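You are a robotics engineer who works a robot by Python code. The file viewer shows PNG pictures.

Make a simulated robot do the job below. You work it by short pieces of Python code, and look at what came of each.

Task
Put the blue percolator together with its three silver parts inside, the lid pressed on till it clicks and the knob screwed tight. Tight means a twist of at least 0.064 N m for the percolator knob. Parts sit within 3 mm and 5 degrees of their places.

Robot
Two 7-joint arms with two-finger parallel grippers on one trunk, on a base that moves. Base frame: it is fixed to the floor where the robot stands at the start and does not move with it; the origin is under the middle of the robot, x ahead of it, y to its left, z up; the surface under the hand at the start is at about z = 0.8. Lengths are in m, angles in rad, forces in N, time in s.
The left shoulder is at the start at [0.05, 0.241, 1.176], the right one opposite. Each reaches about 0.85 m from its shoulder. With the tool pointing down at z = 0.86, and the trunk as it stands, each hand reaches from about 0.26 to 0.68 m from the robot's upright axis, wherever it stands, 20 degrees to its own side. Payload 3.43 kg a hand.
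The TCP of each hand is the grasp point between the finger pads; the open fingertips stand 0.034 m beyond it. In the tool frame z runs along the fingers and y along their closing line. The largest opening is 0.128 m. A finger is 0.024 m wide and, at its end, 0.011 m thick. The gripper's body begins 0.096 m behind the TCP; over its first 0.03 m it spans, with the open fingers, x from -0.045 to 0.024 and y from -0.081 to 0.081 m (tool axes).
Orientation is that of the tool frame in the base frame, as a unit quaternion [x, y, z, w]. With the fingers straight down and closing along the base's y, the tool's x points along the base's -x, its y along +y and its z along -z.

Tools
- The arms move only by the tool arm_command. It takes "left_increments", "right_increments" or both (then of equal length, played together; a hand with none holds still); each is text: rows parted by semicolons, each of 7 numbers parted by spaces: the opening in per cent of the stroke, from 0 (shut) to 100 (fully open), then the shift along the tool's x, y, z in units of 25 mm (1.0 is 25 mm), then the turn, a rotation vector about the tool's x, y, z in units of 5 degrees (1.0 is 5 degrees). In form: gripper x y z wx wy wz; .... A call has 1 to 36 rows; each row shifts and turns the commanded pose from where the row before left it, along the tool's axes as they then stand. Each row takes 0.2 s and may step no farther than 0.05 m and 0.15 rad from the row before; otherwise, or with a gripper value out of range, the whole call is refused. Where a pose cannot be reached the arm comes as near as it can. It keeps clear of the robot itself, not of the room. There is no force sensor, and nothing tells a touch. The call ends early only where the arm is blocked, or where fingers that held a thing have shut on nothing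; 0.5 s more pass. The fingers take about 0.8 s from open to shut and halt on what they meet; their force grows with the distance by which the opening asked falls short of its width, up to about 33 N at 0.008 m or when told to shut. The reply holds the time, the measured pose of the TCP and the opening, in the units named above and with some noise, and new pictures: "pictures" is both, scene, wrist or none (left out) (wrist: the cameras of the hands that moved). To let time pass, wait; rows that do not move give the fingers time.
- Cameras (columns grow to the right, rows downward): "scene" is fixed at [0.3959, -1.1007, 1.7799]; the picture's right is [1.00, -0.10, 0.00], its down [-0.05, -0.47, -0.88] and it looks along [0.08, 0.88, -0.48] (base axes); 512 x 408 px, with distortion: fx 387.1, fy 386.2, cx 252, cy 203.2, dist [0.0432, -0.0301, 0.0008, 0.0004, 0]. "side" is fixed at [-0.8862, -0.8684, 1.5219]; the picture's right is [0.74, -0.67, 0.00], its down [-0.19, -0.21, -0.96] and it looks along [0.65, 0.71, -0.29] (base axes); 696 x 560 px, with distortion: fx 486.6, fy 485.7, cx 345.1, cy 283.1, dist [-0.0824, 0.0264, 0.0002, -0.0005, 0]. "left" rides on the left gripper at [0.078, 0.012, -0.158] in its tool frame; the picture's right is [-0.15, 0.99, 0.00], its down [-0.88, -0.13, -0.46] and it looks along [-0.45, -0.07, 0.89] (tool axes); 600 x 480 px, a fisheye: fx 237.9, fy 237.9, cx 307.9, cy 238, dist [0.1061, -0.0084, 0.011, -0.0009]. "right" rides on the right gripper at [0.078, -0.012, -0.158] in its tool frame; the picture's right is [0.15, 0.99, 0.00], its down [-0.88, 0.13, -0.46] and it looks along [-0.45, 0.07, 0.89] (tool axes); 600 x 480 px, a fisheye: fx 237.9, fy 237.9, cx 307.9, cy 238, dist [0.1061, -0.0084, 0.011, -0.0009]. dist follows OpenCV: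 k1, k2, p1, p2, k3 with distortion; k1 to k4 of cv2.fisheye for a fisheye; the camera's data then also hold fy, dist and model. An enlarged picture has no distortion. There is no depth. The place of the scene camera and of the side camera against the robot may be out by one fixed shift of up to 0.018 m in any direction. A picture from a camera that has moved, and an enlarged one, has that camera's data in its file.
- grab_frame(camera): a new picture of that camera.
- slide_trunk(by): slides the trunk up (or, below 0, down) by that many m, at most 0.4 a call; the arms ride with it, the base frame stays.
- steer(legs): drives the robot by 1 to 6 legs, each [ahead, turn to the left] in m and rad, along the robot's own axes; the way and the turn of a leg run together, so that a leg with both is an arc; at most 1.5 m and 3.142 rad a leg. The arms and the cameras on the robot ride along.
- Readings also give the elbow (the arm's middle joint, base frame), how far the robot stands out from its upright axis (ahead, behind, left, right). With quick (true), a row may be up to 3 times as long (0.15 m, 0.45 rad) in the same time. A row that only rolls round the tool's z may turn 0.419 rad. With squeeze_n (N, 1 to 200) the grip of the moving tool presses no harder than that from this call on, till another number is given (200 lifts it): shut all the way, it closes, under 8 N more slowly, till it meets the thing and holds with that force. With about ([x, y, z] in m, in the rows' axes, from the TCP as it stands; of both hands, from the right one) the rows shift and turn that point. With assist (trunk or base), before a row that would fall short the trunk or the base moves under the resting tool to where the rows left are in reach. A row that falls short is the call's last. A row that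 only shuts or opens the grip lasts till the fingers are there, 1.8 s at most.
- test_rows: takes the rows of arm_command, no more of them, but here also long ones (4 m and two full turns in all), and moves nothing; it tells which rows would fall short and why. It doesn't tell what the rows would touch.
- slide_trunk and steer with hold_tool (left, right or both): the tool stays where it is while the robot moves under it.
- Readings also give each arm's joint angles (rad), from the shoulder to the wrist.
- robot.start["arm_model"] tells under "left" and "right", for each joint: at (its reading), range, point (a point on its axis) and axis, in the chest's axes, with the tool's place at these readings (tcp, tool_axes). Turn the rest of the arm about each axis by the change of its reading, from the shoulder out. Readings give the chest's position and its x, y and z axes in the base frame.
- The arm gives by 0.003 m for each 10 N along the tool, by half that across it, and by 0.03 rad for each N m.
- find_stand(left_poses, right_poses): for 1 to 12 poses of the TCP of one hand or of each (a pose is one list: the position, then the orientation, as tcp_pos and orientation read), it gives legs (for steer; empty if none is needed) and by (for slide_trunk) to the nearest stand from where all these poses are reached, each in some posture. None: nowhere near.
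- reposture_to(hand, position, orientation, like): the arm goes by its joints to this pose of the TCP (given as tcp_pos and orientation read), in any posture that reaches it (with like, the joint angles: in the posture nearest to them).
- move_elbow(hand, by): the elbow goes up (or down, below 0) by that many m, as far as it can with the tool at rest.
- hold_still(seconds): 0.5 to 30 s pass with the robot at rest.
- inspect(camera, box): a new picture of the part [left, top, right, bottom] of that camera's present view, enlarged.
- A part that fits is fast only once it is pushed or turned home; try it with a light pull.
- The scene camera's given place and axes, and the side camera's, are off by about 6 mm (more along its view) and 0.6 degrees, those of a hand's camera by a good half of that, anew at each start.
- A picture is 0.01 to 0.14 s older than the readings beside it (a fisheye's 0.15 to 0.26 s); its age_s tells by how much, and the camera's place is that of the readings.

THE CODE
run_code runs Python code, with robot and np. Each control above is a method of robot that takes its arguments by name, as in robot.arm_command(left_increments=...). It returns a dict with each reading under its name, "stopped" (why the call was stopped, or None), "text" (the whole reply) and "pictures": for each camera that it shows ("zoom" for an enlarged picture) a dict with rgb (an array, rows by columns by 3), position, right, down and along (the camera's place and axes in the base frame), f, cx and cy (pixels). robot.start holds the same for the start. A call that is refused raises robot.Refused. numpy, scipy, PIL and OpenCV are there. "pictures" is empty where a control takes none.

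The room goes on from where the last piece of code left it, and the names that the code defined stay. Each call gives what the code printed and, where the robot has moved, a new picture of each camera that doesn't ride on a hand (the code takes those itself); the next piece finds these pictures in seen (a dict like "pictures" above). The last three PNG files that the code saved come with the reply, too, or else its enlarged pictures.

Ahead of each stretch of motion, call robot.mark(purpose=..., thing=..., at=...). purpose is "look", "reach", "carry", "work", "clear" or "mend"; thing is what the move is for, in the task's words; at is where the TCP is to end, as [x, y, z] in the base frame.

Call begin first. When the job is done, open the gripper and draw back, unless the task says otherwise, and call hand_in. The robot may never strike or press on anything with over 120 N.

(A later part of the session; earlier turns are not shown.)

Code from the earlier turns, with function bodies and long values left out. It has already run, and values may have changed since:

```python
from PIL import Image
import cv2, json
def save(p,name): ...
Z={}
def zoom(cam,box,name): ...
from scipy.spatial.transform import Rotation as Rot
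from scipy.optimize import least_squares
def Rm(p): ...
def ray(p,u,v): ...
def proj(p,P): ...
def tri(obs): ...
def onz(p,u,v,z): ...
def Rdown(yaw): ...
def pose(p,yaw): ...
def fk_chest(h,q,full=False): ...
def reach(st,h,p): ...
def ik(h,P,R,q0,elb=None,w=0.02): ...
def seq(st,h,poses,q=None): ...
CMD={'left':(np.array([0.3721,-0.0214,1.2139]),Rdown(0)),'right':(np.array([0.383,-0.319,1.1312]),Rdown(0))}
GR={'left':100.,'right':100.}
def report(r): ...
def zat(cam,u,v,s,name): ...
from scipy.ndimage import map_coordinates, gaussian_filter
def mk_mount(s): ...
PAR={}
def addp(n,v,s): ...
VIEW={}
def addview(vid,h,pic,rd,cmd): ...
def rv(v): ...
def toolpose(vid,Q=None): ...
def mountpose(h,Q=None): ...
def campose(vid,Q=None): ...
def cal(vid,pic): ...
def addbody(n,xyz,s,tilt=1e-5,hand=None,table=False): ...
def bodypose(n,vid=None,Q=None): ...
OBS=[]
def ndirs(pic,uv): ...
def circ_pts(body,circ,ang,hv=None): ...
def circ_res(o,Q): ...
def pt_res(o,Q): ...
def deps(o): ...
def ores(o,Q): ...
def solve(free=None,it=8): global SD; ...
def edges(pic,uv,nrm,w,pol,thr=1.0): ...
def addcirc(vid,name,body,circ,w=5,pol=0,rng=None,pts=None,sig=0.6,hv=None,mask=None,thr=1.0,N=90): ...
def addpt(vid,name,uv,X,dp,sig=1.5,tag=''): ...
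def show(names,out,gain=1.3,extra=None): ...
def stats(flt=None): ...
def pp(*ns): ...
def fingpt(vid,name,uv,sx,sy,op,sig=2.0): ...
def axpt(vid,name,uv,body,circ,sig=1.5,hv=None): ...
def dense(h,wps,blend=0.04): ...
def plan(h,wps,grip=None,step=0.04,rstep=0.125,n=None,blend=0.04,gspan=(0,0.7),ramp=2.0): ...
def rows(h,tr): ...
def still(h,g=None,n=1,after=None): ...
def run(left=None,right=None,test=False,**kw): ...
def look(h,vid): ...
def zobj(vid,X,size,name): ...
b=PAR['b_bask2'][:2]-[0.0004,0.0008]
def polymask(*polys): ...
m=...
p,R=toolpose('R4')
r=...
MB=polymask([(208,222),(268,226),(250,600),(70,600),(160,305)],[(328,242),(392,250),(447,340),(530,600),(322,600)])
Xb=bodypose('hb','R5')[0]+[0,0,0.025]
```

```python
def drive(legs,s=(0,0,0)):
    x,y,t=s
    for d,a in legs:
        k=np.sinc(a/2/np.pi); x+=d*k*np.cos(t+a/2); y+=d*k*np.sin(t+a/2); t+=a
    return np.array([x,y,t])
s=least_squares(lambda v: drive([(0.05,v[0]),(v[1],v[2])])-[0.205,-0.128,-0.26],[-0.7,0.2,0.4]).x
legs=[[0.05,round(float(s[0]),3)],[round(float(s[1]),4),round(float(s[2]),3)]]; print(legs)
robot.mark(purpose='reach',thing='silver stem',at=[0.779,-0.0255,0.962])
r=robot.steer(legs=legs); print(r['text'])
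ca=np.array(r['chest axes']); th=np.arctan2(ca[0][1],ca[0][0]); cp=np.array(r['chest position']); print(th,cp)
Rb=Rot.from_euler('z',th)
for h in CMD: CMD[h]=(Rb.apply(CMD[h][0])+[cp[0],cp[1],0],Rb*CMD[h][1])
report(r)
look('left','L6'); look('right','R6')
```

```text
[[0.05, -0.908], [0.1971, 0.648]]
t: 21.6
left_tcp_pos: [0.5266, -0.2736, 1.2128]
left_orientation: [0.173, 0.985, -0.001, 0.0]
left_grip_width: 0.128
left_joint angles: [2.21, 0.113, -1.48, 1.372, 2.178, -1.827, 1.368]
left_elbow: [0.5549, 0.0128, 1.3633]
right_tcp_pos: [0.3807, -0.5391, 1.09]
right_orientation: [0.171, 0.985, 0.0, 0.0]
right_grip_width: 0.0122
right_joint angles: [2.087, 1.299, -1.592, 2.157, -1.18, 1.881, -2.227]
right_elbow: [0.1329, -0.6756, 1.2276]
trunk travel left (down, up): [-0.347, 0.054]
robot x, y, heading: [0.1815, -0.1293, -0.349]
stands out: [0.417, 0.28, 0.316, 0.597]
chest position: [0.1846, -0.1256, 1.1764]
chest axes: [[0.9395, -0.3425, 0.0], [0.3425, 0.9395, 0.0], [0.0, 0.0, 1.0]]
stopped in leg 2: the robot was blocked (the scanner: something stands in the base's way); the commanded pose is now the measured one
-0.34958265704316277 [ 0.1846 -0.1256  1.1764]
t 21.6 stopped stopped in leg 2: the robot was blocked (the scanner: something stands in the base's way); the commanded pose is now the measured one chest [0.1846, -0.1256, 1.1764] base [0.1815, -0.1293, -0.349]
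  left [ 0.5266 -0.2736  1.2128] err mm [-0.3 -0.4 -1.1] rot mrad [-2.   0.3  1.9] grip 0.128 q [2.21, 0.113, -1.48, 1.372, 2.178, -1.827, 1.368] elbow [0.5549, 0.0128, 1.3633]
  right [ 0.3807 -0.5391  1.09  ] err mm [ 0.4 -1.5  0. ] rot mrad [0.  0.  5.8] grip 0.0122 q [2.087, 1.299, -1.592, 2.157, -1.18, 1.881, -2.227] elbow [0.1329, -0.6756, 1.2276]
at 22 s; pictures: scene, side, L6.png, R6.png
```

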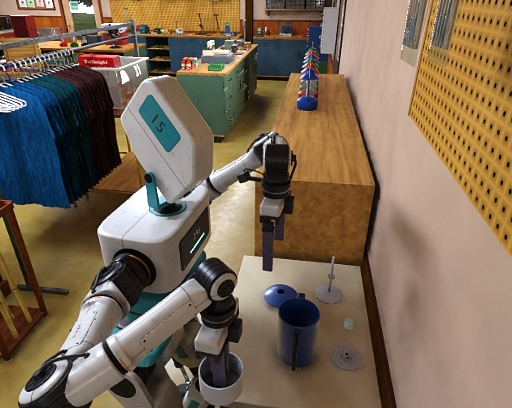

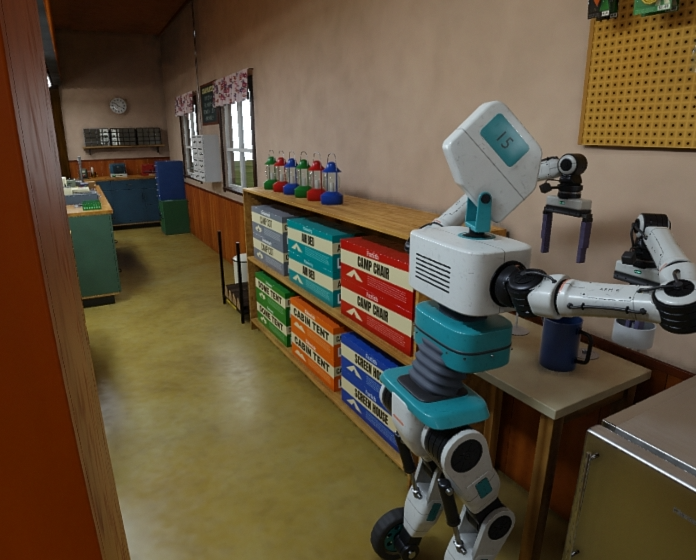

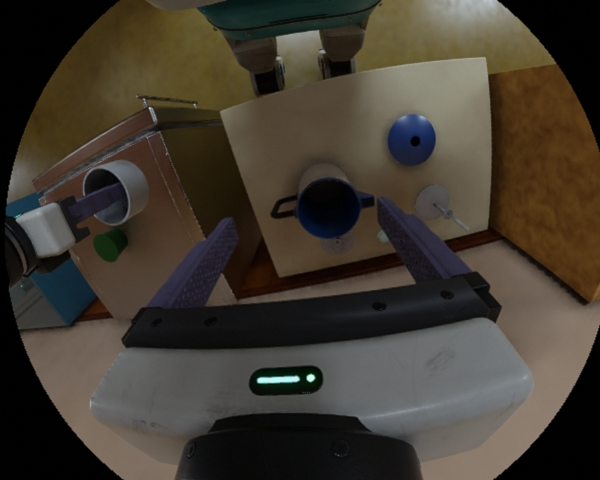

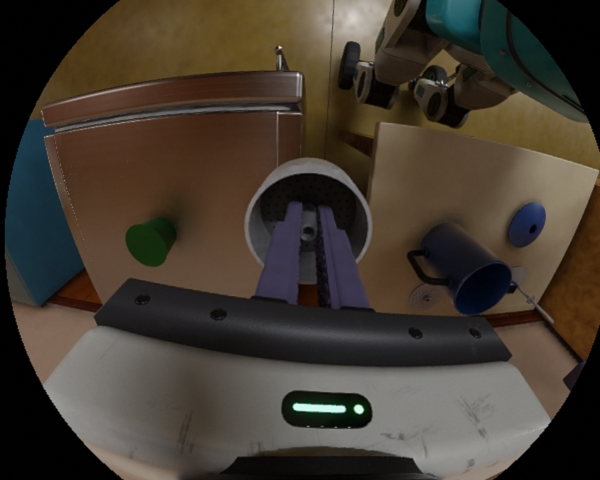

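```python
ST=(0.1846,-0.1256,-0.3496,0)
def tst(h,wps):
    tr=[(np.array(p,float),Rdown(y) if np.isscalar(y) else y,GR[h]) for p,y in wps]
    print(robot.test_rows(**{h+'_increments':rows(h,tr)})['text'])
tst('left',[([0.779,-0.0255,1.05],-0.35),([0.779,-0.0255,0.96],-0.35),([0.779,-0.0255,1.1],-0.35),([0.609,-0.27,1.16],-0.35),([0.609,-0.27,0.965],-0.35),([0.609,-0.27,1.05],-0.35),([0.757,-0.303,1.03],-0.95),([0.757,-0.303,0.835],-0.95),([0.757,-0.303,1.03],-0.95),([0.802,-0.19,0.95],-0.35),([0.802,-0.19,0.835],-0.35)])
tst('right',[([0.609,-0.27,1.06],-0.35),([0.609,-0.27,0.94],-0.35),([0.609,-0.27,1.04],-0.35),([0.757,-0.303,1.0],-0.95),([0.757,-0.303,0.835],-0.95)])
pc=bodypose('pot')[0]+[0,0,0.165]; sc=bodypose('stem')[0]
zobj('L6',pc,0.15,'l6_pot'); zobj('L6',sc+[0,0,0.07],0.22,'l6_stem'); zobj('L6',bodypose('lid')[0],0.18,'l6_lid'); zobj('L6',[0.78,-0.25,0.8],0.24,'l6_spr')
zobj('R6',pc,0.16,'r6_pot'); zobj('R6',bodypose('spr')[0],0.14,'r6_spr'); zobj('R6',bodypose('lid')[0],0.18,'r6_lid'); zobj('R6',sc+[0,0,0.12],0.18,'r6_stem')
zobj('L6',bodypose('hb','R6')[0]+[0,0,0.025],0.15,'l6_bask')
show(['l6_pot','l6_stem','l6_lid'],'o1.png'); show(['r6_pot','r6_spr','r6_stem'],'o2.png'); show(['l6_spr','l6_bask','r6_lid'],'o3.png')
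```

```text
every row is in reach
right hand would fall short: row 1, 2, 3, 4, 5 (row 1: the arm would meet the other arm; short by 0.161 m and 0.0 rad; no clear posture reaches the last pose from here; it does with the base 0.1 m ahead and 0.0 to the left; it does with the tool turned by [-0.035, -0.262, 0.0] rad about the base axes; with assist the robot looks for a place from which the rows are in reach)
at 22 s; pictures: scene, side, o1.png, o2.png, o3.png
```

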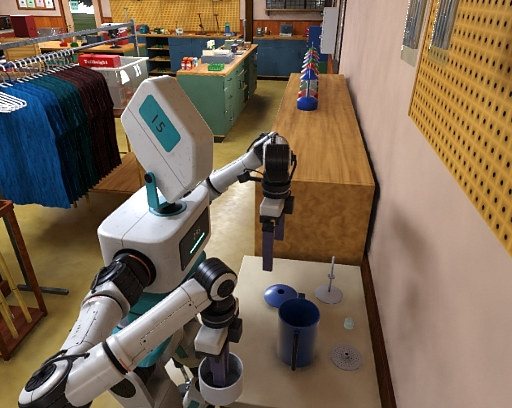

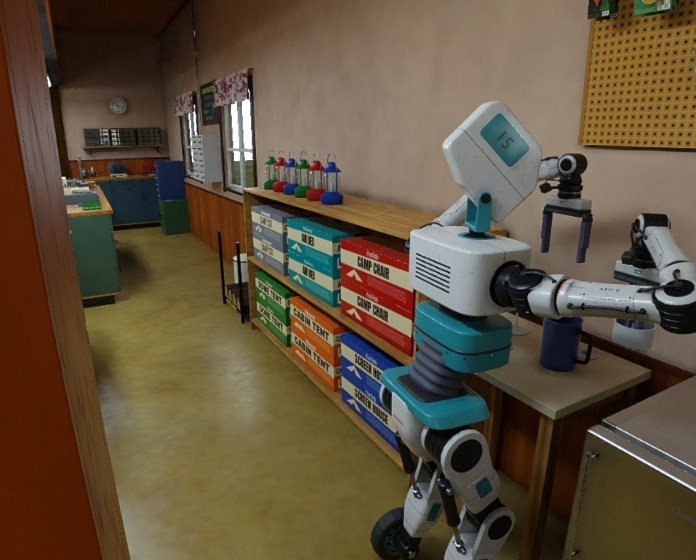

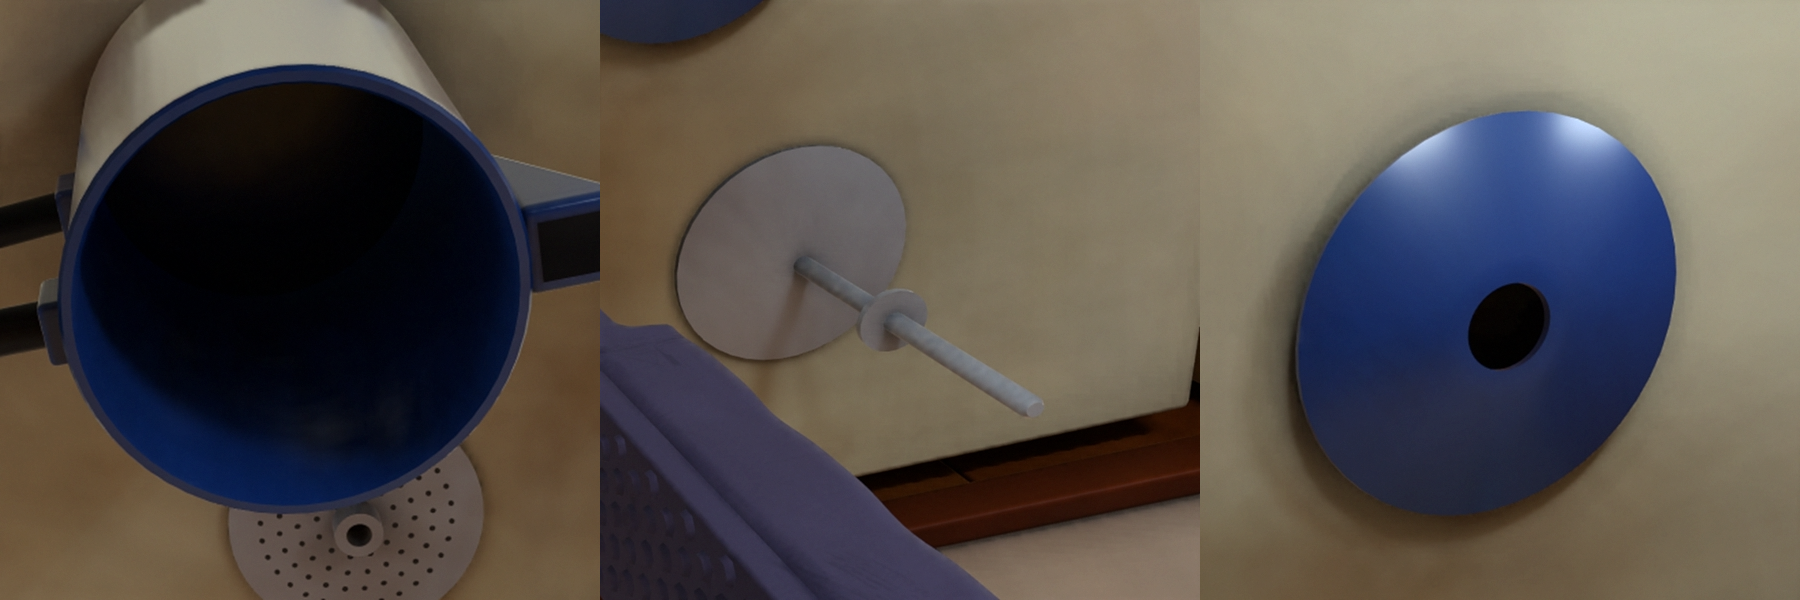

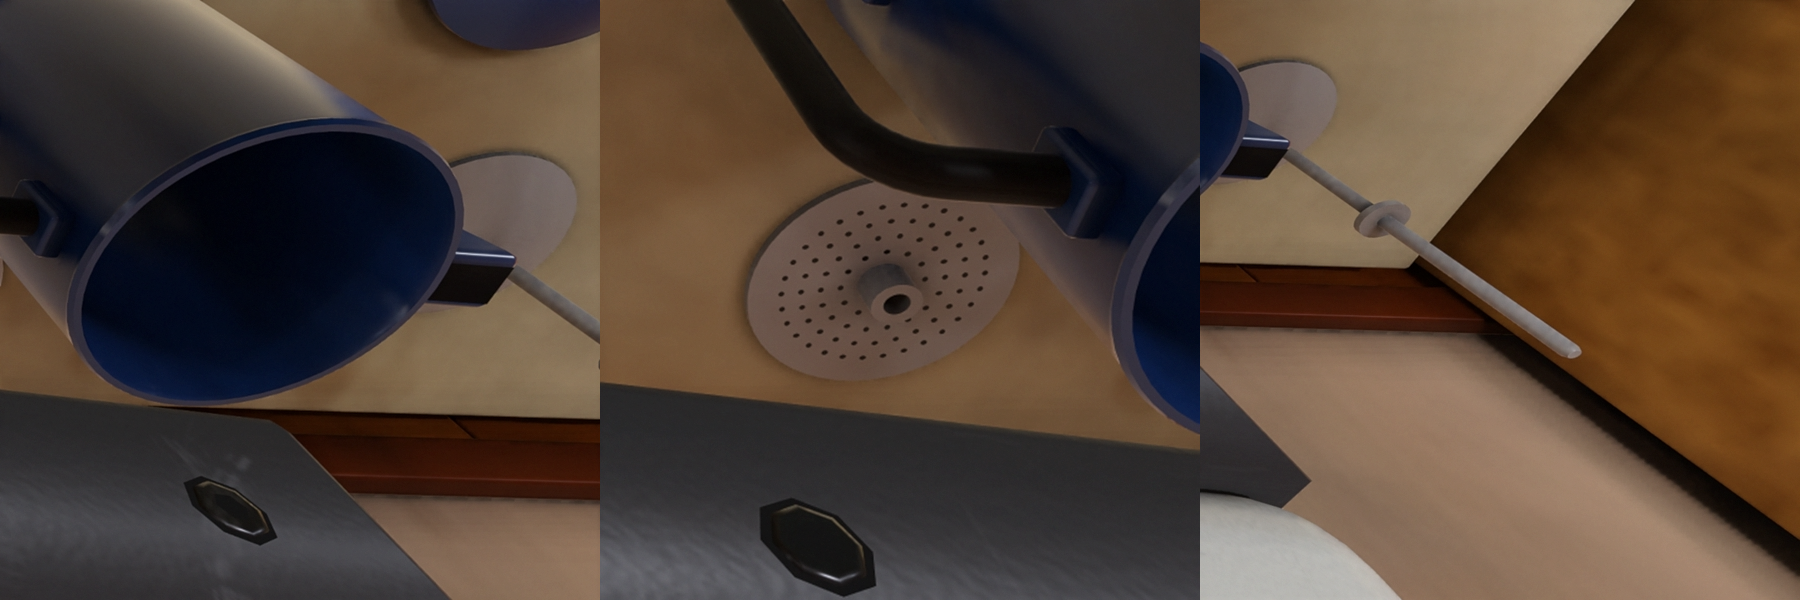

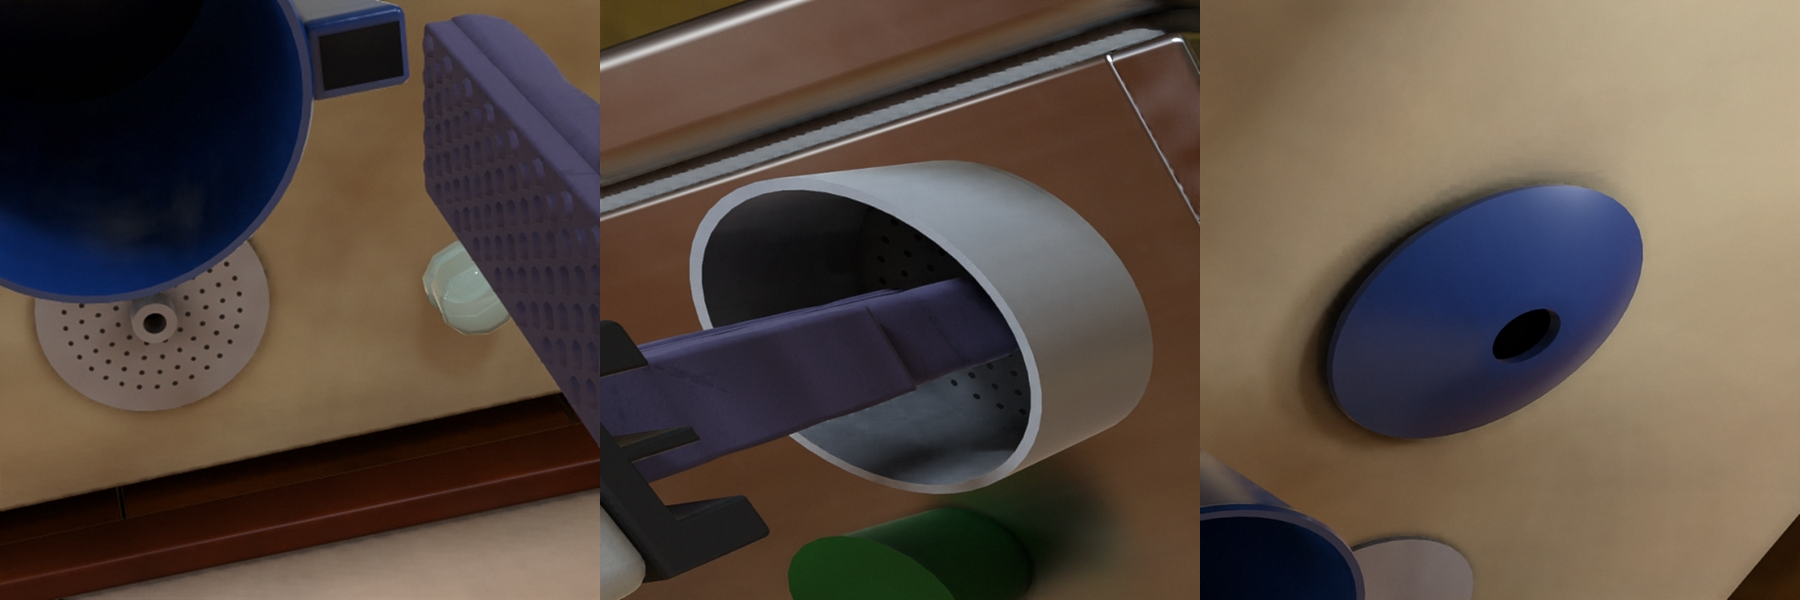

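```python
axpt('L6','l6_stem',(435.5,408.5),'stem','s_top'); axpt('R6','r6_stem',(376,353),'stem','s_top'); axpt('L6','l6_pot',(359,534),'spr','r_hole'); axpt('R6','r6_spr',(297.5,304),'spr','r_hole')
axpt('L6','l6_lid',(309,326),'lid','l_hole'); solve()
PAR['c_l_hole'][0]=0.0125
for k in range(2):
    w=6 if k==0 else 3
    addcirc('L6','l6_pot','pot','p_in',w=w,pol=[1,0,0]); addcirc('R6','r6_pot','pot','p_in',w=w-1,pol=[1,0,0])
    addcirc('scene','s_lid','pot','p_in',w=3,pol=[1,0,0],rng=[(140,380)]); addcirc('side','d_pot','pot','p_in',w=3,pol=[1,0,0],rng=[(100,300)])
    addcirc('L6','l6_stem','stem','s_base',w=w,pol=[0,0,-1],rng=[(60,370)]); addcirc('L6','l6_spr','spr','r_out',w=w,pol=[0,0,-1],rng=[(-100,90)]); addcirc('L6','l6_pot','spr','r_hole',w=3,pol=1,N=30)
    addcirc('R6','r6_spr','spr','r_out',w=w,pol=[0,0,-1],mask=lambda u,v: v>250 or u<230); addcirc('R6','r6_spr','spr','r_hole',w=3,pol=1,N=30)
    addcirc('L6','l6_lid','lid','l_out',w=w,pol=[1,0,-0.5],rng=[(-20,140)]); addcirc('R6','r6_lid','lid','l_out',w=w,pol=[1,0,-0.5],rng=[(-20,140)])
    addcirc('R5','r5_lid','lid','l_out',w=w,pol=[1,0,-0.5],rng=[(30,125)]); addcirc('L0','l_lid','lid','l_out',w=4,pol=[1,0,-0.5],rng=[(-90,90)]); addcirc('scene','s_lid','lid','l_out',w=4,pol=[1,0,-0.5],rng=[(10,170)])
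    m=polymask([(30,345),(360,278),(420,350),(30,490)])
    addcirc('L6','l6_bask','hb','b_in',w=w,pol=1,hv='R6',mask=m,thr=2); addcirc('L6','l6_bask','hb','b_bot',w=w,pol=[0,0,-1],hv='R6',rng=[(10,140)])
    addcirc('L6','l6_lid','lid','l_hole',w=3,pol=[0,0,1],rng=[(160,320)],N=40); addcirc('R6','r6_lid','lid','l_hole',w=3,pol=[0,0,1],rng=[(160,320)],N=40); addcirc('scene','s_lid','lid','l_hole',w=3,pol=[0,0,1],rng=[(175,345)],N=40)
    OBS[:]=[o for o in OBS if o['circ']!='p_out']
    solve()
PAR['c_p_out'][:]=[0.0598,PAR['c_p_in'][1]-0.001]
addcirc('L6','l6_pot','pot','p_out',w=5,pol=[1,0,0],rng=[(-80,55)]); addcirc('scene','s_lid','pot','p_out',w=3,pol=[1,0,-0.3],rng=[(-10,30)])
addcirc('L6','l6_stem','stem','s_col',w=5,pol=[0,0,-1],rng=[(-40,10),(65,120)],N=40)
PAR['c_r_hub'][:]=[0.0095,PAR['c_r_hole'][1]]; addcirc('L6','l6_pot','spr','r_hub',w=3,pol=-1,N=40); addcirc('scene','s_knob','spr','r_hub',w=3,pol=-1,N=40)
solve(); stats(['6_','s_lid']); pp(*[n for n in PAR if n[:2] in('b_','c_','m_','tz')])
show(['l6_pot','r6_pot','l6_stem'],'o1.png')
im=np.clip(gaussian_filter(Z['l6_pot']['rgb'].astype(float),(1.5,1.5,0))*10,0,255).astype(np.uint8).copy()
for z,col in [(0.0,(255,0,0)),(0.01,(0,255,0))]:
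    a=np.arange(0,6.3,0.15)
    for p in proj(cal('L6',Z['l6_pot']),bodypose('pot')[0]+np.c_[0.056*np.cos(a),0.056*np.sin(a),0*a+z]): cv2.circle(im,tuple(int(round(x)) for x in p),1,col,-1)
Image.fromarray(im).save('o2.png')
zobj('L6',sc+[0,0,0.165],0.02,'l6_top')
```

```text
l6_pot pot p_in 90 mean 0.05 mad 0.11
r6_pot pot p_in 89 mean -0.11 mad 0.12
s_lid pot p_in 53 mean 0.01 mad 0.06
l6_stem stem s_base 78 mean 0.11 mad 0.13
l6_spr spr r_out 48 mean -0.29 mad 0.29
l6_pot spr r_hole 30 mean -0.03 mad 0.15
r6_spr spr r_out 64 mean 0.05 mad 0.08
r6_spr spr r_hole 30 mean -0.08 mad 0.11
l6_lid lid l_out 40 mean 0.01 mad 0.08
r6_lid lid l_out 40 mean 0.00 mad 0.04
s_lid lid l_out 40 mean 0.06 mad 0.09
l6_bask hb b_in 73 mean -0.09 mad 0.18
l6_bask hb b_bot 33 mean -0.19 mad 0.19
l6_lid lid l_hole 18 mean 0.02 mad 0.02
r6_lid lid l_hole 18 mean -0.00 mad 0.02
s_lid lid l_hole 19 mean -0.04 mad 0.05
l6_pot pot p_out 32 mean 0.00 mad 0.16
s_lid pot p_out 10 mean -0.10 mad 0.13
l6_stem stem s_col 7 mean -0.04 mad 0.08
l6_pot spr r_hub 38 mean -0.11 mad 0.17
s_lid lidl_hole [-0.3 -0.7]
l6_stem stems_top [-0.3  1.1]
r6_stem stems_top [-1.8  0.5]
l6_pot sprr_hole [-0.3  0.7]
r6_spr sprr_hole [-0.8 -0. ]
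l6_lid lidl_hole [-0.7  0.7]
m_left [ 1.47  1.5  -3.65 -1.18  3.61 -5.81] +- [0.42 0.35 0.85 1.36 1.33 1.24]
m_right [-4.11  0.25  7.05 -0.66  1.66 -0.1 ] +- [0.36 0.25 0.81 0.97 0.99 1.24]
m_scene [-0.56  8.83  3.12 -6.35 -2.95  7.14] +- [1.33 1.18 1.41 0.77 0.79 1.28]
m_side [ 4.81  9.   -0.2   0.08  5.1  -2.04] +- [1.92 1.83 1.56 0.71 0.77 1.22]
tz [798.2] +- [0.96]
b_bask [ 424.86 -288.73    0.      0.      0.  ] +- [0.41 0.28 0.01 0.01 0.01]
c_b_out [47.08 50.29] +- [0.07 0.14]
c_b_tube [ 7.07 49.32] +- [0.03 0.15]
c_b_hole [ 4.62 49.34] +- [0.02 0.13]
c_b_bot [47.08  0.  ] +- [0.08 0.01]
b_lid [598.52 -27.82   0.     0.     0.  ] +- [0.65 0.54 0.01 0.01 0.01]
c_l_hole [12.87 28.23] +- [0.12 0.35]
c_l_out [61.65  9.99] +- [0.17 0.42]
b_stem [778.46 -25.72   0.     0.     0.  ] +- [0.85 0.66 0.01 0.01 0.01]
c_s_top [  3.7  171.33] +- [10.    0.51]
c_s_col [13.07 86.1 ] +- [0.23 0.59]
c_s_base [50.99  2.48] +- [0.1  0.42]
c_b_in [43.95 50.3 ] +- [0.06 0.13]
b_pot [ 608.41 -270.79    0.      0.      0.  ] +- [0.51 0.34 0.01 0.01 0.01]
c_p_out [ 59.71 165.19] +- [0.22 0.54]
c_p_in [ 57.05 165.49] +- [0.08 0.29]
c_p_bot [58.13  1.03] +- [0.29 0.29]
b_spr [ 757.19 -303.05    0.      0.      0.  ] +- [0.69 0.48 0.01 0.01 0.01]
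c_r_out [48.02  2.82] +- [0.09 0.3 ]
c_r_hub [ 9.06 14.02] +- [0.06 0.32]
c_r_hole [ 4.67 13.99] +- [0.05 0.3 ]
b_bask2 [ 459.57 -363.79    0.      0.      0.  ] +- [0.41 0.28 0.01 0.01 0.01]
b_hb [-0.73 -0.08 55.63 -1.15 -0.43] +- [0.32 0.12 0.84 1.68 1.37]
at 22 s; pictures: o1.png, o2.png, l6_top.png
```

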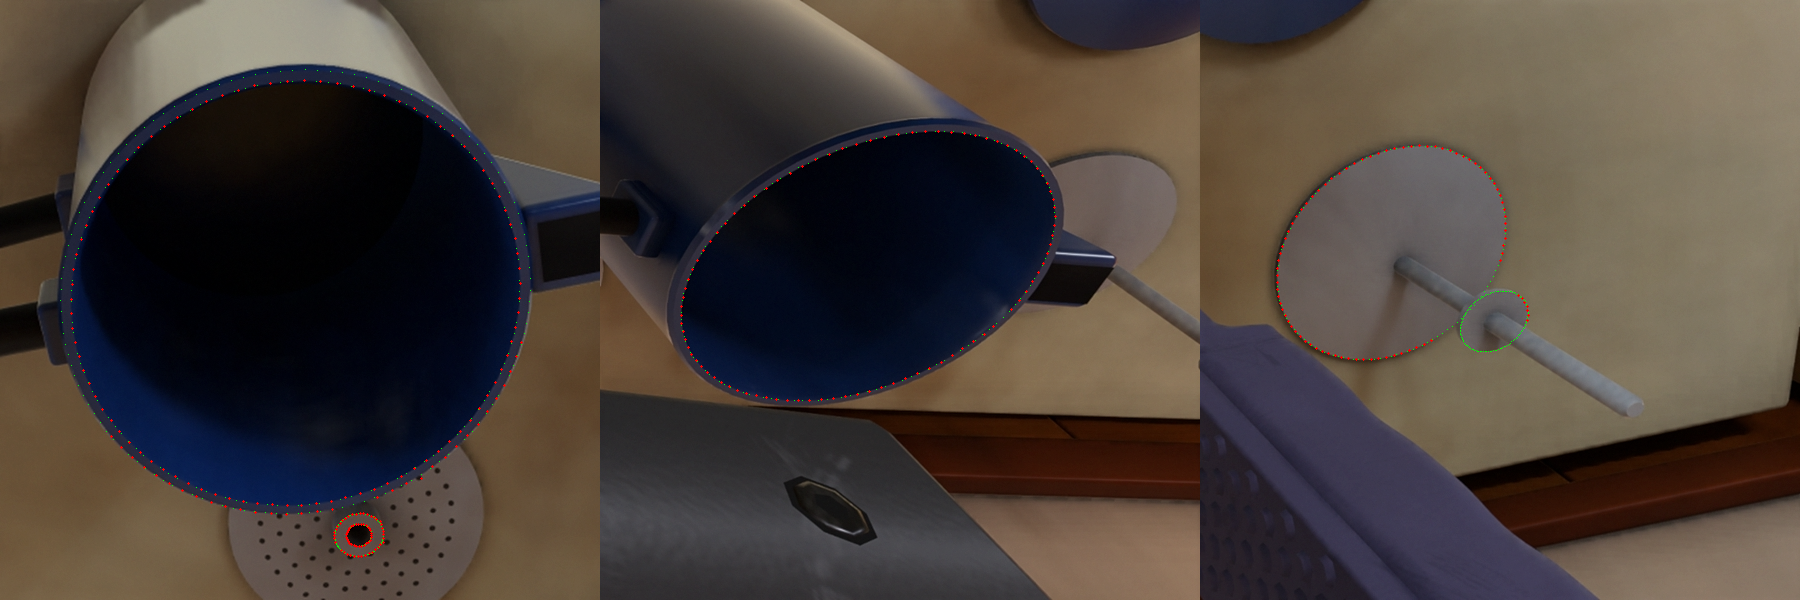

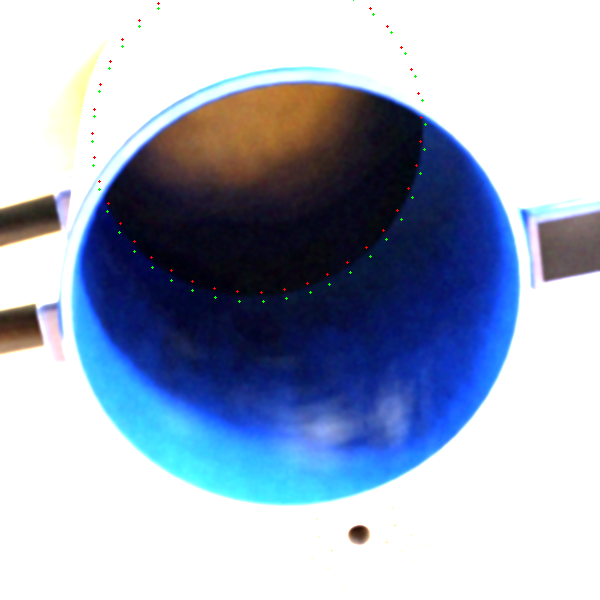

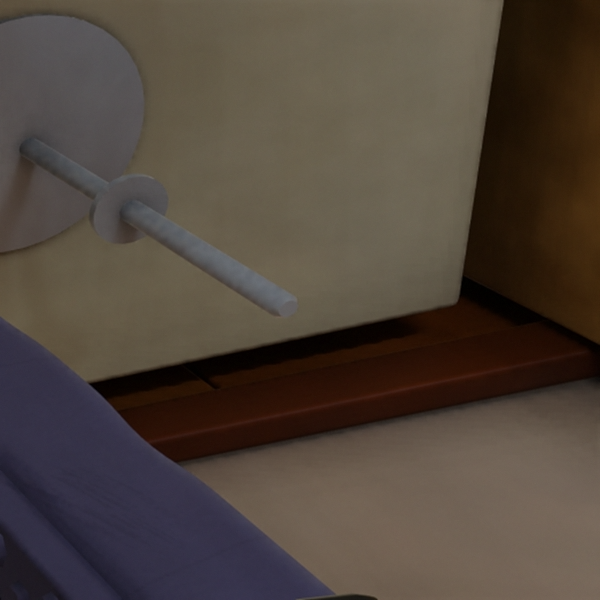

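```python
for h,v in (('left','L6'),('right','R6')):
    p,R=toolpose(v); CMD[h]=(p,Rot.from_matrix(R)); print(h,p,(CMD[h][1]*Rdown(-0.35).inv()).as_rotvec())
YW=-0.35
s=PAR['b_stem'][:2].copy()
robot.mark(purpose='reach',thing='silver stem',at=[float(s[0]),float(s[1]),0.962])
r=run(left=plan('left',[([s[0],s[1],1.075],Rdown(YW)),([s[0],s[1],1.017],None)],grip=28,blend=0.04))
look('left','L7'); zobj('L7',[s[0],s[1],0.85],0.16,'l7_stem'); zobj('L7',[s[0],s[1],0.97],0.05,'l7_top'); zat('scene',332,282,85,'s7_stem')
show(['l7_stem','l7_top','s7_stem'],'o1.png')
```

```text
left [ 0.5265 -0.2733  1.2133] [-0.0019 -0.0003  0.001 ]
right [ 0.3808 -0.5391  1.0899] [-0.001  -0.0017  0.0035]
t 24.6 stopped None chest [0.184, -0.1269, 1.1766] base [0.1815, -0.1293, -0.349]
  left [ 0.7782 -0.0254  1.0176] err mm [-0.3  0.3  0.6] rot mrad [ 2.7  3.6 -4. ] grip 0.037 q [1.82, 0.822, -1.707, 1.447, 1.731, -1.642, 0.616] elbow [0.5927, 0.2071, 1.2294]
  right [ 0.3807 -0.5391  1.0899] err mm [-0.1  0.  -0. ] rot mrad [1.  1.7 2.7] grip 0.0122 q [2.087, 1.3, -1.593, 2.157, -1.182, 1.88, -2.227] elbow [0.1329, -0.6756, 1.2276]
at 25 s; pictures: scene, side, l7_top.png, s7_stem.png, o1.png
```

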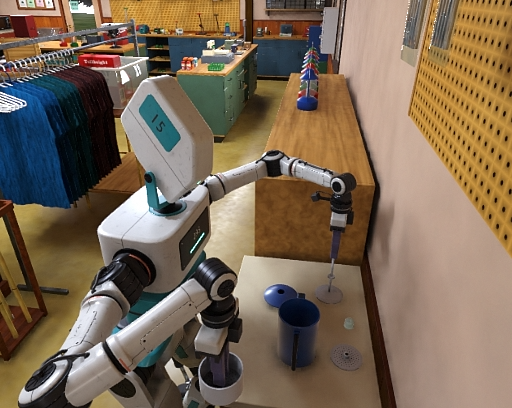

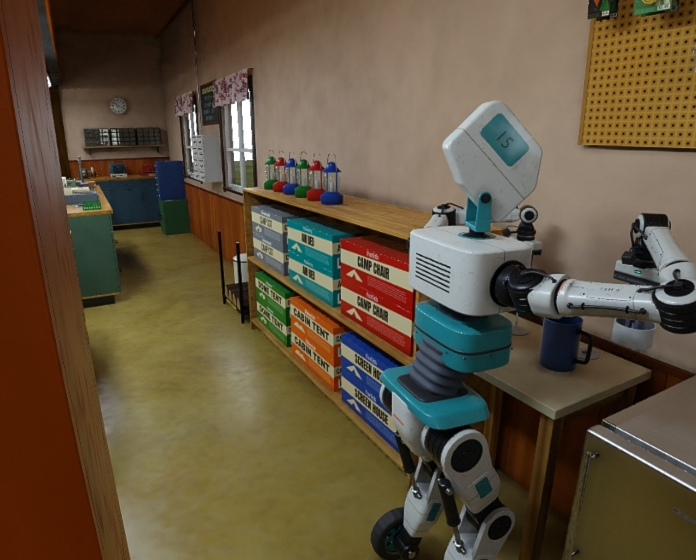

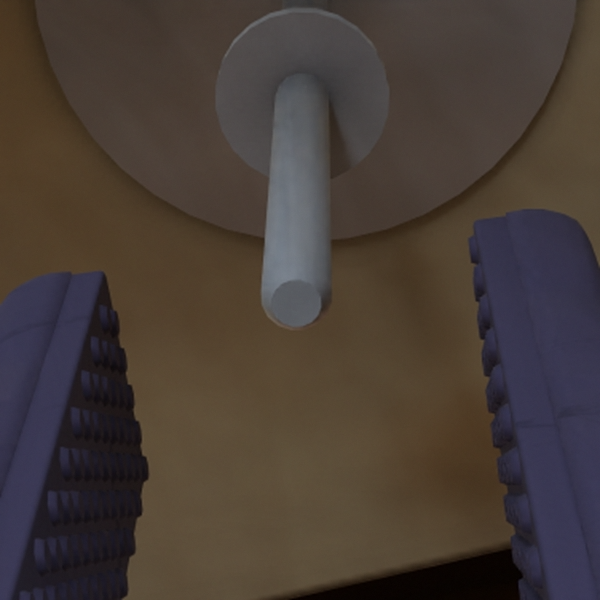

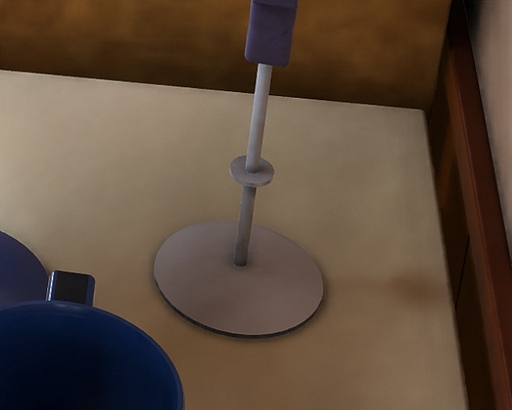

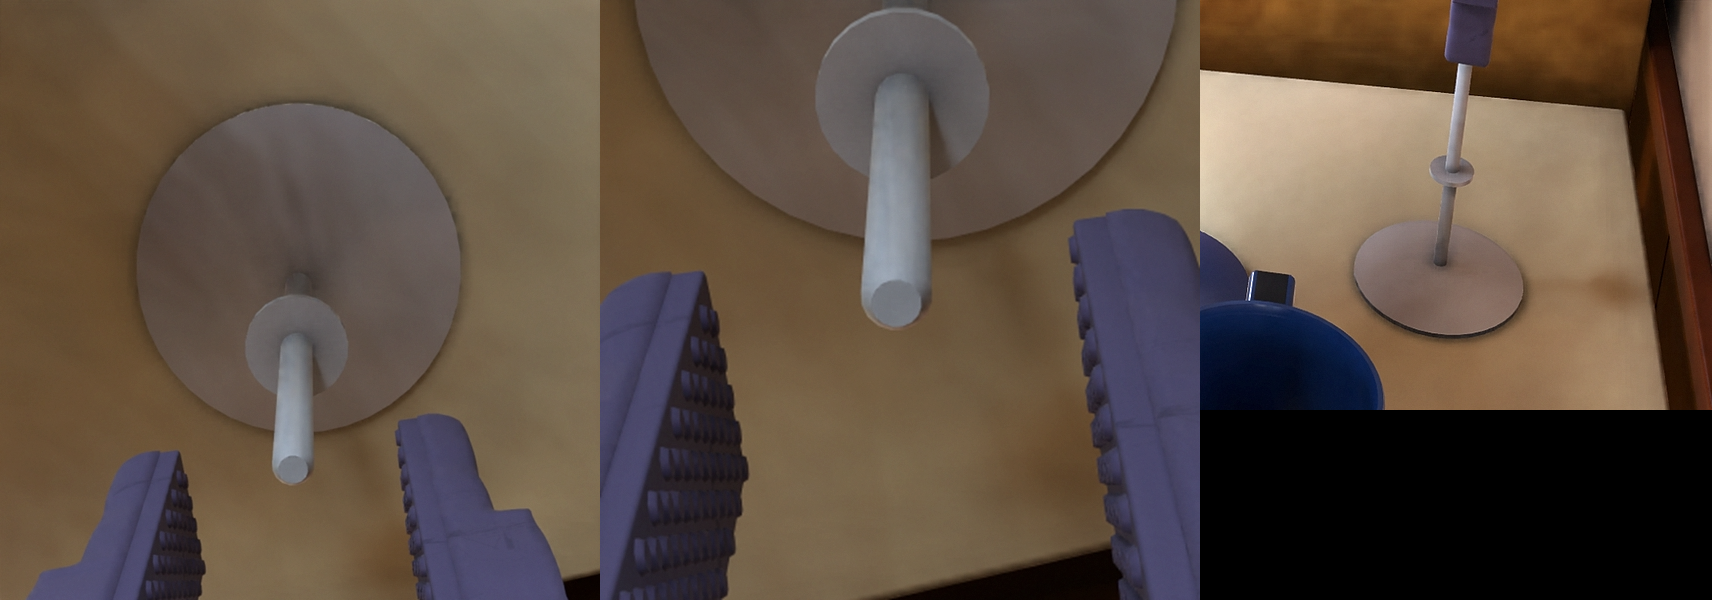

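```python
axpt('L7','l7_top',(296,304),'stem','s_top'); solve()
addp('c_s_top',[0.0028,PAR['c_s_top'][1]],[0.001,0.005])
addcirc('L7','l7_stem','stem','s_base',w=5,pol=[0.3,0,-1]); addcirc('L7','l7_top','stem','s_col',w=5,pol=[0,0,-1],rng=[(20,120),(200,300)],N=60,sig=1)
solve(); stats(['l7_']); pp('b_stem','c_s_top','c_s_col','tz')
def intool(vid,X):
    p,R=toolpose(vid); return R.T@(np.array(X)-p)
def off(vid):
    h=VIEW[vid][0]; return toolpose(vid)[0]-CMD[h][0]
top=bodypose('stem')[0]+[0,0,PAR['c_s_top'][1]]; print(intool('L7',top),off('L7'))
s=top[:2]-off('L7')[:2]
tr=plan('left',[([s[0],s[1],0.962],None)],step=0.02)
r=run(left=tr+still('left',None,1,tr)+still('left',0,1,tr))
look('left','L8'); zobj('L8',[s[0],s[1],0.81],0.14,'l8_stem')
if 0.003<r['left_grip_width']<0.01:
    pc=PAR['b_pot'][:2]
    robot.mark(purpose='carry',thing='silver stem',at=[float(pc[0]),float(pc[1]),0.966])
    r=run(left=plan('left',[([s[0],s[1],1.0],None),([0.755,-0.06,1.165],None),([pc[0],pc[1],1.15],None)],step=0.033,blend=[0.03,0.07]))
    look('left','L9'); zobj('L9',[pc[0],pc[1],0.975],0.15,'l9_pot'); zat('left',308,232,70,'l9_top'); zobj('scene',[pc[0],pc[1],1.0],0.25,'s9_pot')
    look('right','R9'); zobj('R9',[pc[0],pc[1],1.02],0.22,'r9_pot')
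    show(['l8_stem','l9_pot','l9_top'],'o1.png'); show(['s9_pot','r9_pot'],'o2.png')
```

```text
l7_stem stem s_base 86 mean 0.12 mad 0.18
l7_top stem s_col 34 mean -0.19 mad 0.40
l7_top stems_top [-0.2 -1.1]
b_stem [777.93 -26.     0.     0.     0.  ] +- [0.58 0.44 0.01 0.01 0.01]
c_s_top [  2.8  171.46] +- [1.   0.47]
c_s_col [13.08 85.87] +- [0.06 0.48]
tz [798.6] +- [0.88]
[ 0.0005 -0.001   0.0469] [ 0.0004  0.0003 -0.0001]
t 26.5 stopped None chest [0.1841, -0.1269, 1.1765] base [0.1815, -0.1293, -0.349]
  left [ 0.7777 -0.0263  0.9612] err mm [ 0.2 -0.  -0.8] rot mrad [ 2.7  3.6 -1.7] grip 0.0066 q [1.717, 0.836, -1.723, 1.482, 1.67, -1.541, 0.635] elbow [0.5962, 0.2113, 1.2054]
  right [ 0.3807 -0.5391  1.09  ] err mm [-0.1  0.   0.1] rot mrad [1.  1.7 2.7] grip 0.0122 q [2.087, 1.3, -1.593, 2.157, -1.182, 1.88, -2.227] elbow [0.1329, -0.6756, 1.2276]
t 30.2 stopped None chest [0.1849, -0.1268, 1.1749] base [0.1815, -0.1293, -0.349]
  left [ 0.6065 -0.2723  1.15  ] err mm [-1.6 -1.4  0. ] rot mrad [ 2.7  3.6 -1.7] grip 0.0065 q [2.089, 0.168, -1.618, 1.319, 2.061, -1.738, 1.18] elbow [0.5781, 0.0223, 1.3266]
  right [ 0.3808 -0.539   1.09  ] err mm [-0.   0.1  0.1] rot mrad [1.  1.7 2.7] grip 0.0122 q [2.089, 1.299, -1.592, 2.155, -1.18, 1.883, -2.227] elbow [0.1329, -0.6756, 1.2276]
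at 30 s; pictures: scene, side, r9_pot.png, o1.png, o2.png
```

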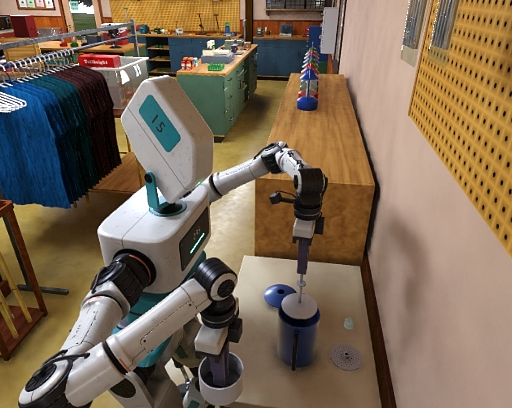

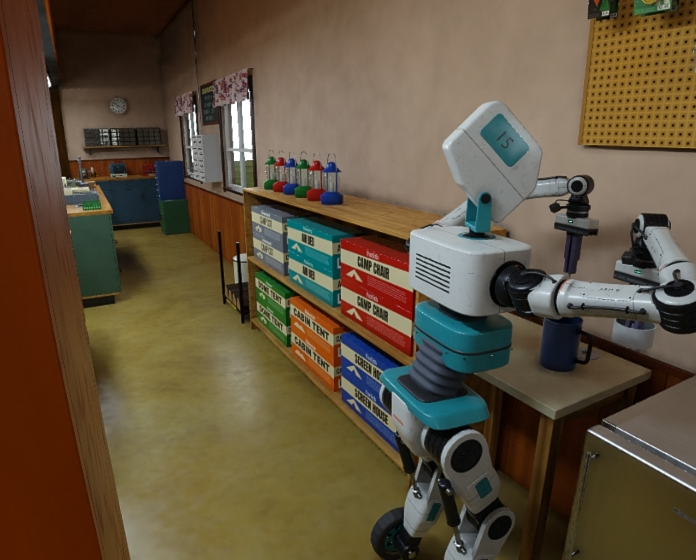

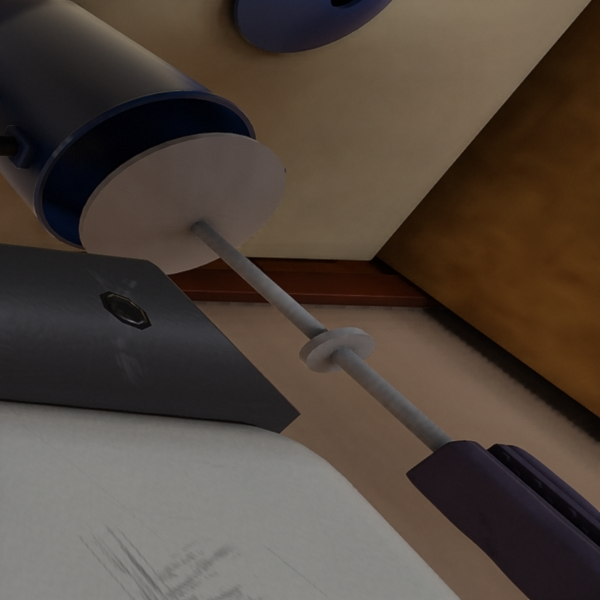

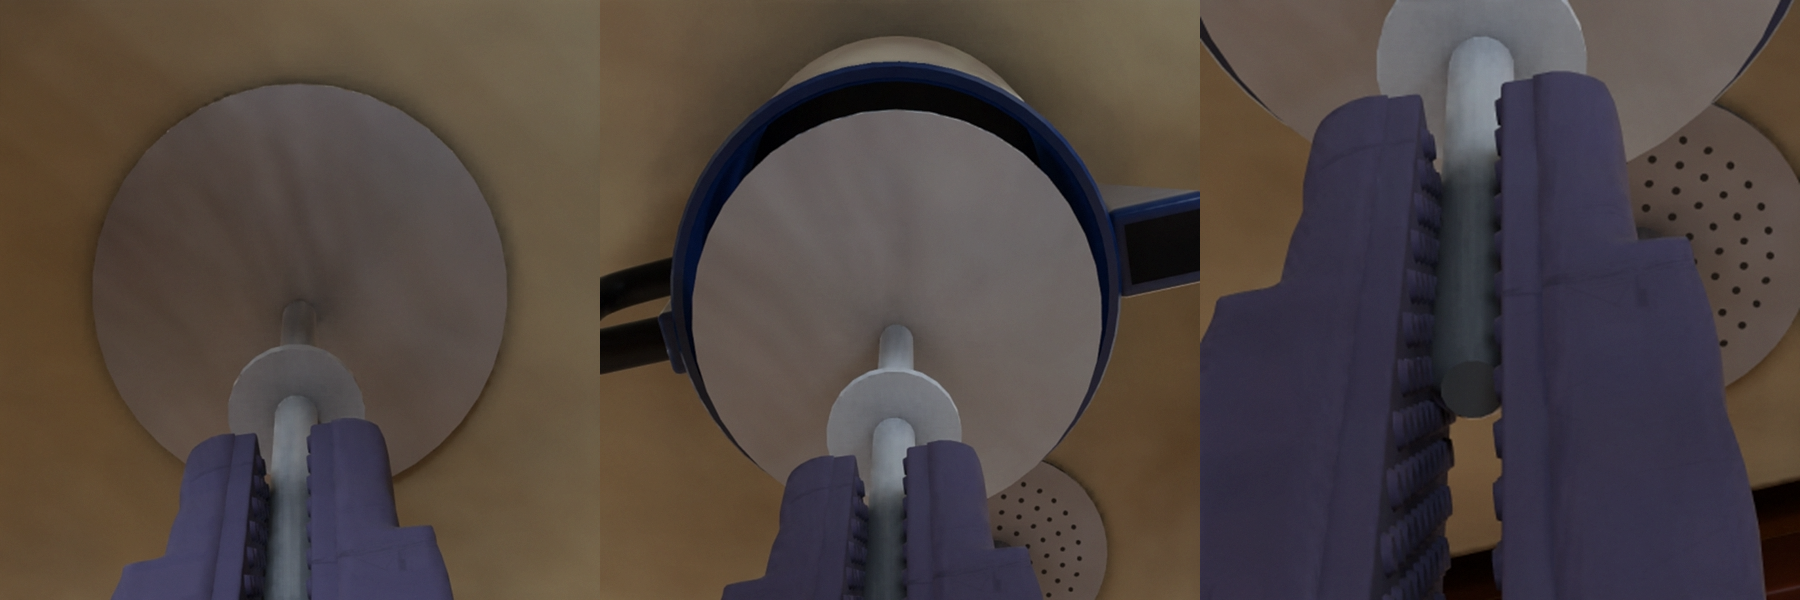

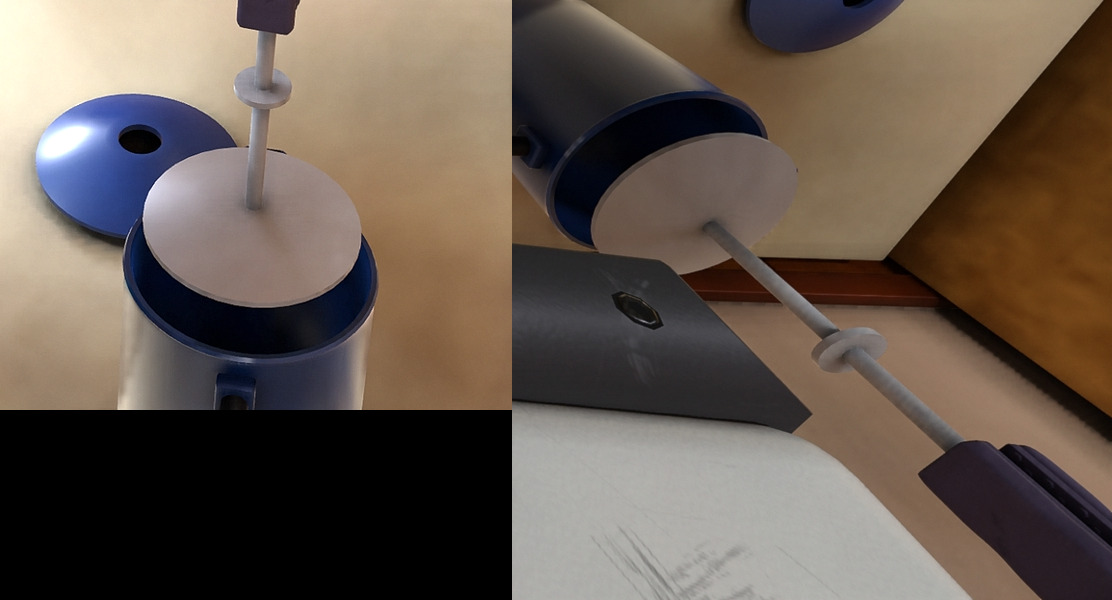

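```python
addbody('hs',[0.0005,0,0.163],[0.002,0.002,0.002],tilt=0.02,hand='left')
axpt('L9','l9_top',(272,388),'hs','s_top'); 
m=polymask([(185,458),(355,438),(440,600),(110,600)])
for k in range(2):
    w=8 if k==0 else 3
    addcirc('L9','l9_pot','hs','s_base',w=w,pol=[0,0,-1],mask=m,rng=[(-120,80)]); addcirc('L9','l9_pot','pot','p_in',w=w-2 if k==0 else 3,pol=[1,0,0],rng=[(90,230)])
    addcirc('L9','l9_pot','hs','s_col',w=w,pol=[0,0,-1],mask=m,rng=[(40,110),(210,280)],N=60)
    addcirc('scene','s9_pot','hs','s_base',w=w,pol=[-1,0,0],hv='L9',rng=[(-30,0),(100,190)]); addcirc('R9','r9_pot','pot','p_in',w=3,pol=[1,0,0],rng=[(160,300)])
    addcirc('R9','r9_pot','hs','s_base',w=w,pol=[0,0,-1],hv='L9',rng=[(20,130)]); addcirc('R9','r9_pot','hs','s_col',w=w,pol=[0,0,-1],hv='L9',rng=[(-40,10),(80,140)],N=50)
    addcirc('scene','s9_pot','hs','s_col',w=4,pol=[0,0,-1],hv='L9',rng=[(-20,50),(110,180)],N=50)
    addcirc('L9','l9_top','spr','r_out',w=w,pol=[0,0,-1],mask=lambda u,v:u>535)
    solve()
addp('c_s_bot',[PAR['c_s_base'][0],0],[0.0005,1e-5])
addcirc('scene','s9_pot','hs','s_bot',w=4,pol=[-1,0,0],hv='L9',rng=[(190,330)]); addcirc('L9','l9_pot','hs','s_bot',w=4,pol=[-1,0,0],rng=[(90,230)]); addcirc('R9','r9_pot','hs','s_bot',w=4,pol=[-1,0,0],hv='L9',rng=[(170,290)])
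solve(); stats(['9_']); pp('b_hs','b_pot','tz','c_p_in','c_s_bot','c_s_base')
p,R=bodypose('hs','L9'); print('foot',p,'axis',R[:,2],'pot',bodypose('pot')[0],'off',off('L9'))
for v in ['L7','L8','L9']: print(v,(Rot.from_matrix(toolpose(v)[1])*CMD['left'][1].inv()).as_rotvec())
show(['l9_pot','s9_pot','r9_pot'],'o1.png')
```

```text
l9_pot hs s_base 31 mean 0.03 mad 0.14
l9_pot pot p_in 35 mean 0.12 mad 0.18
l9_pot hs s_col 16 mean -0.07 mad 0.51
s9_pot hs s_base 30 mean 0.30 mad 0.31
r9_pot pot p_in 26 mean 0.23 mad 0.23
r9_pot hs s_base 25 mean 0.04 mad 0.10
r9_pot hs s_col 13 mean 0.04 mad 0.15
s9_pot hs s_col 19 mean 0.70 mad 1.53
l9_top spr r_out 14 mean -0.02 mad 0.09
s9_pot hs s_bot 35 mean 0.32 mad 0.32
l9_pot hs s_bot 35 mean -0.15 mad 0.30
r9_pot hs s_bot 30 mean -0.18 mad 0.18
l9_top hss_top [ 0.2 -1.4]
b_hs [ -0.75   0.15 162.62  -1.51  -5.33] +- [0.33 0.16 0.78 1.09 1.27]
b_pot [ 608.   -271.04    0.      0.      0.  ] +- [0.37 0.26 0.01 0.01 0.01]
tz [798.54] +- [0.8]
c_p_in [ 57.03 165.6 ] +- [0.06 0.22]
c_s_bot [51.14  0.  ] +- [0.1  0.01]
c_s_base [51.06  2.94] +- [0.07 0.2 ]
foot [ 0.6076 -0.2706  0.9868] axis [-0.005  -0.0042  1.    ] pot [ 0.608  -0.271   0.7985] off [-0.0012 -0.0004 -0.0005]
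L7 [ 0.0029  0.0024 -0.0031]
L8 [ 0.0029  0.0015 -0.001 ]
L9 [ 0.0046  0.0005 -0.0014]
at 30 s; pictures: o1.png
```

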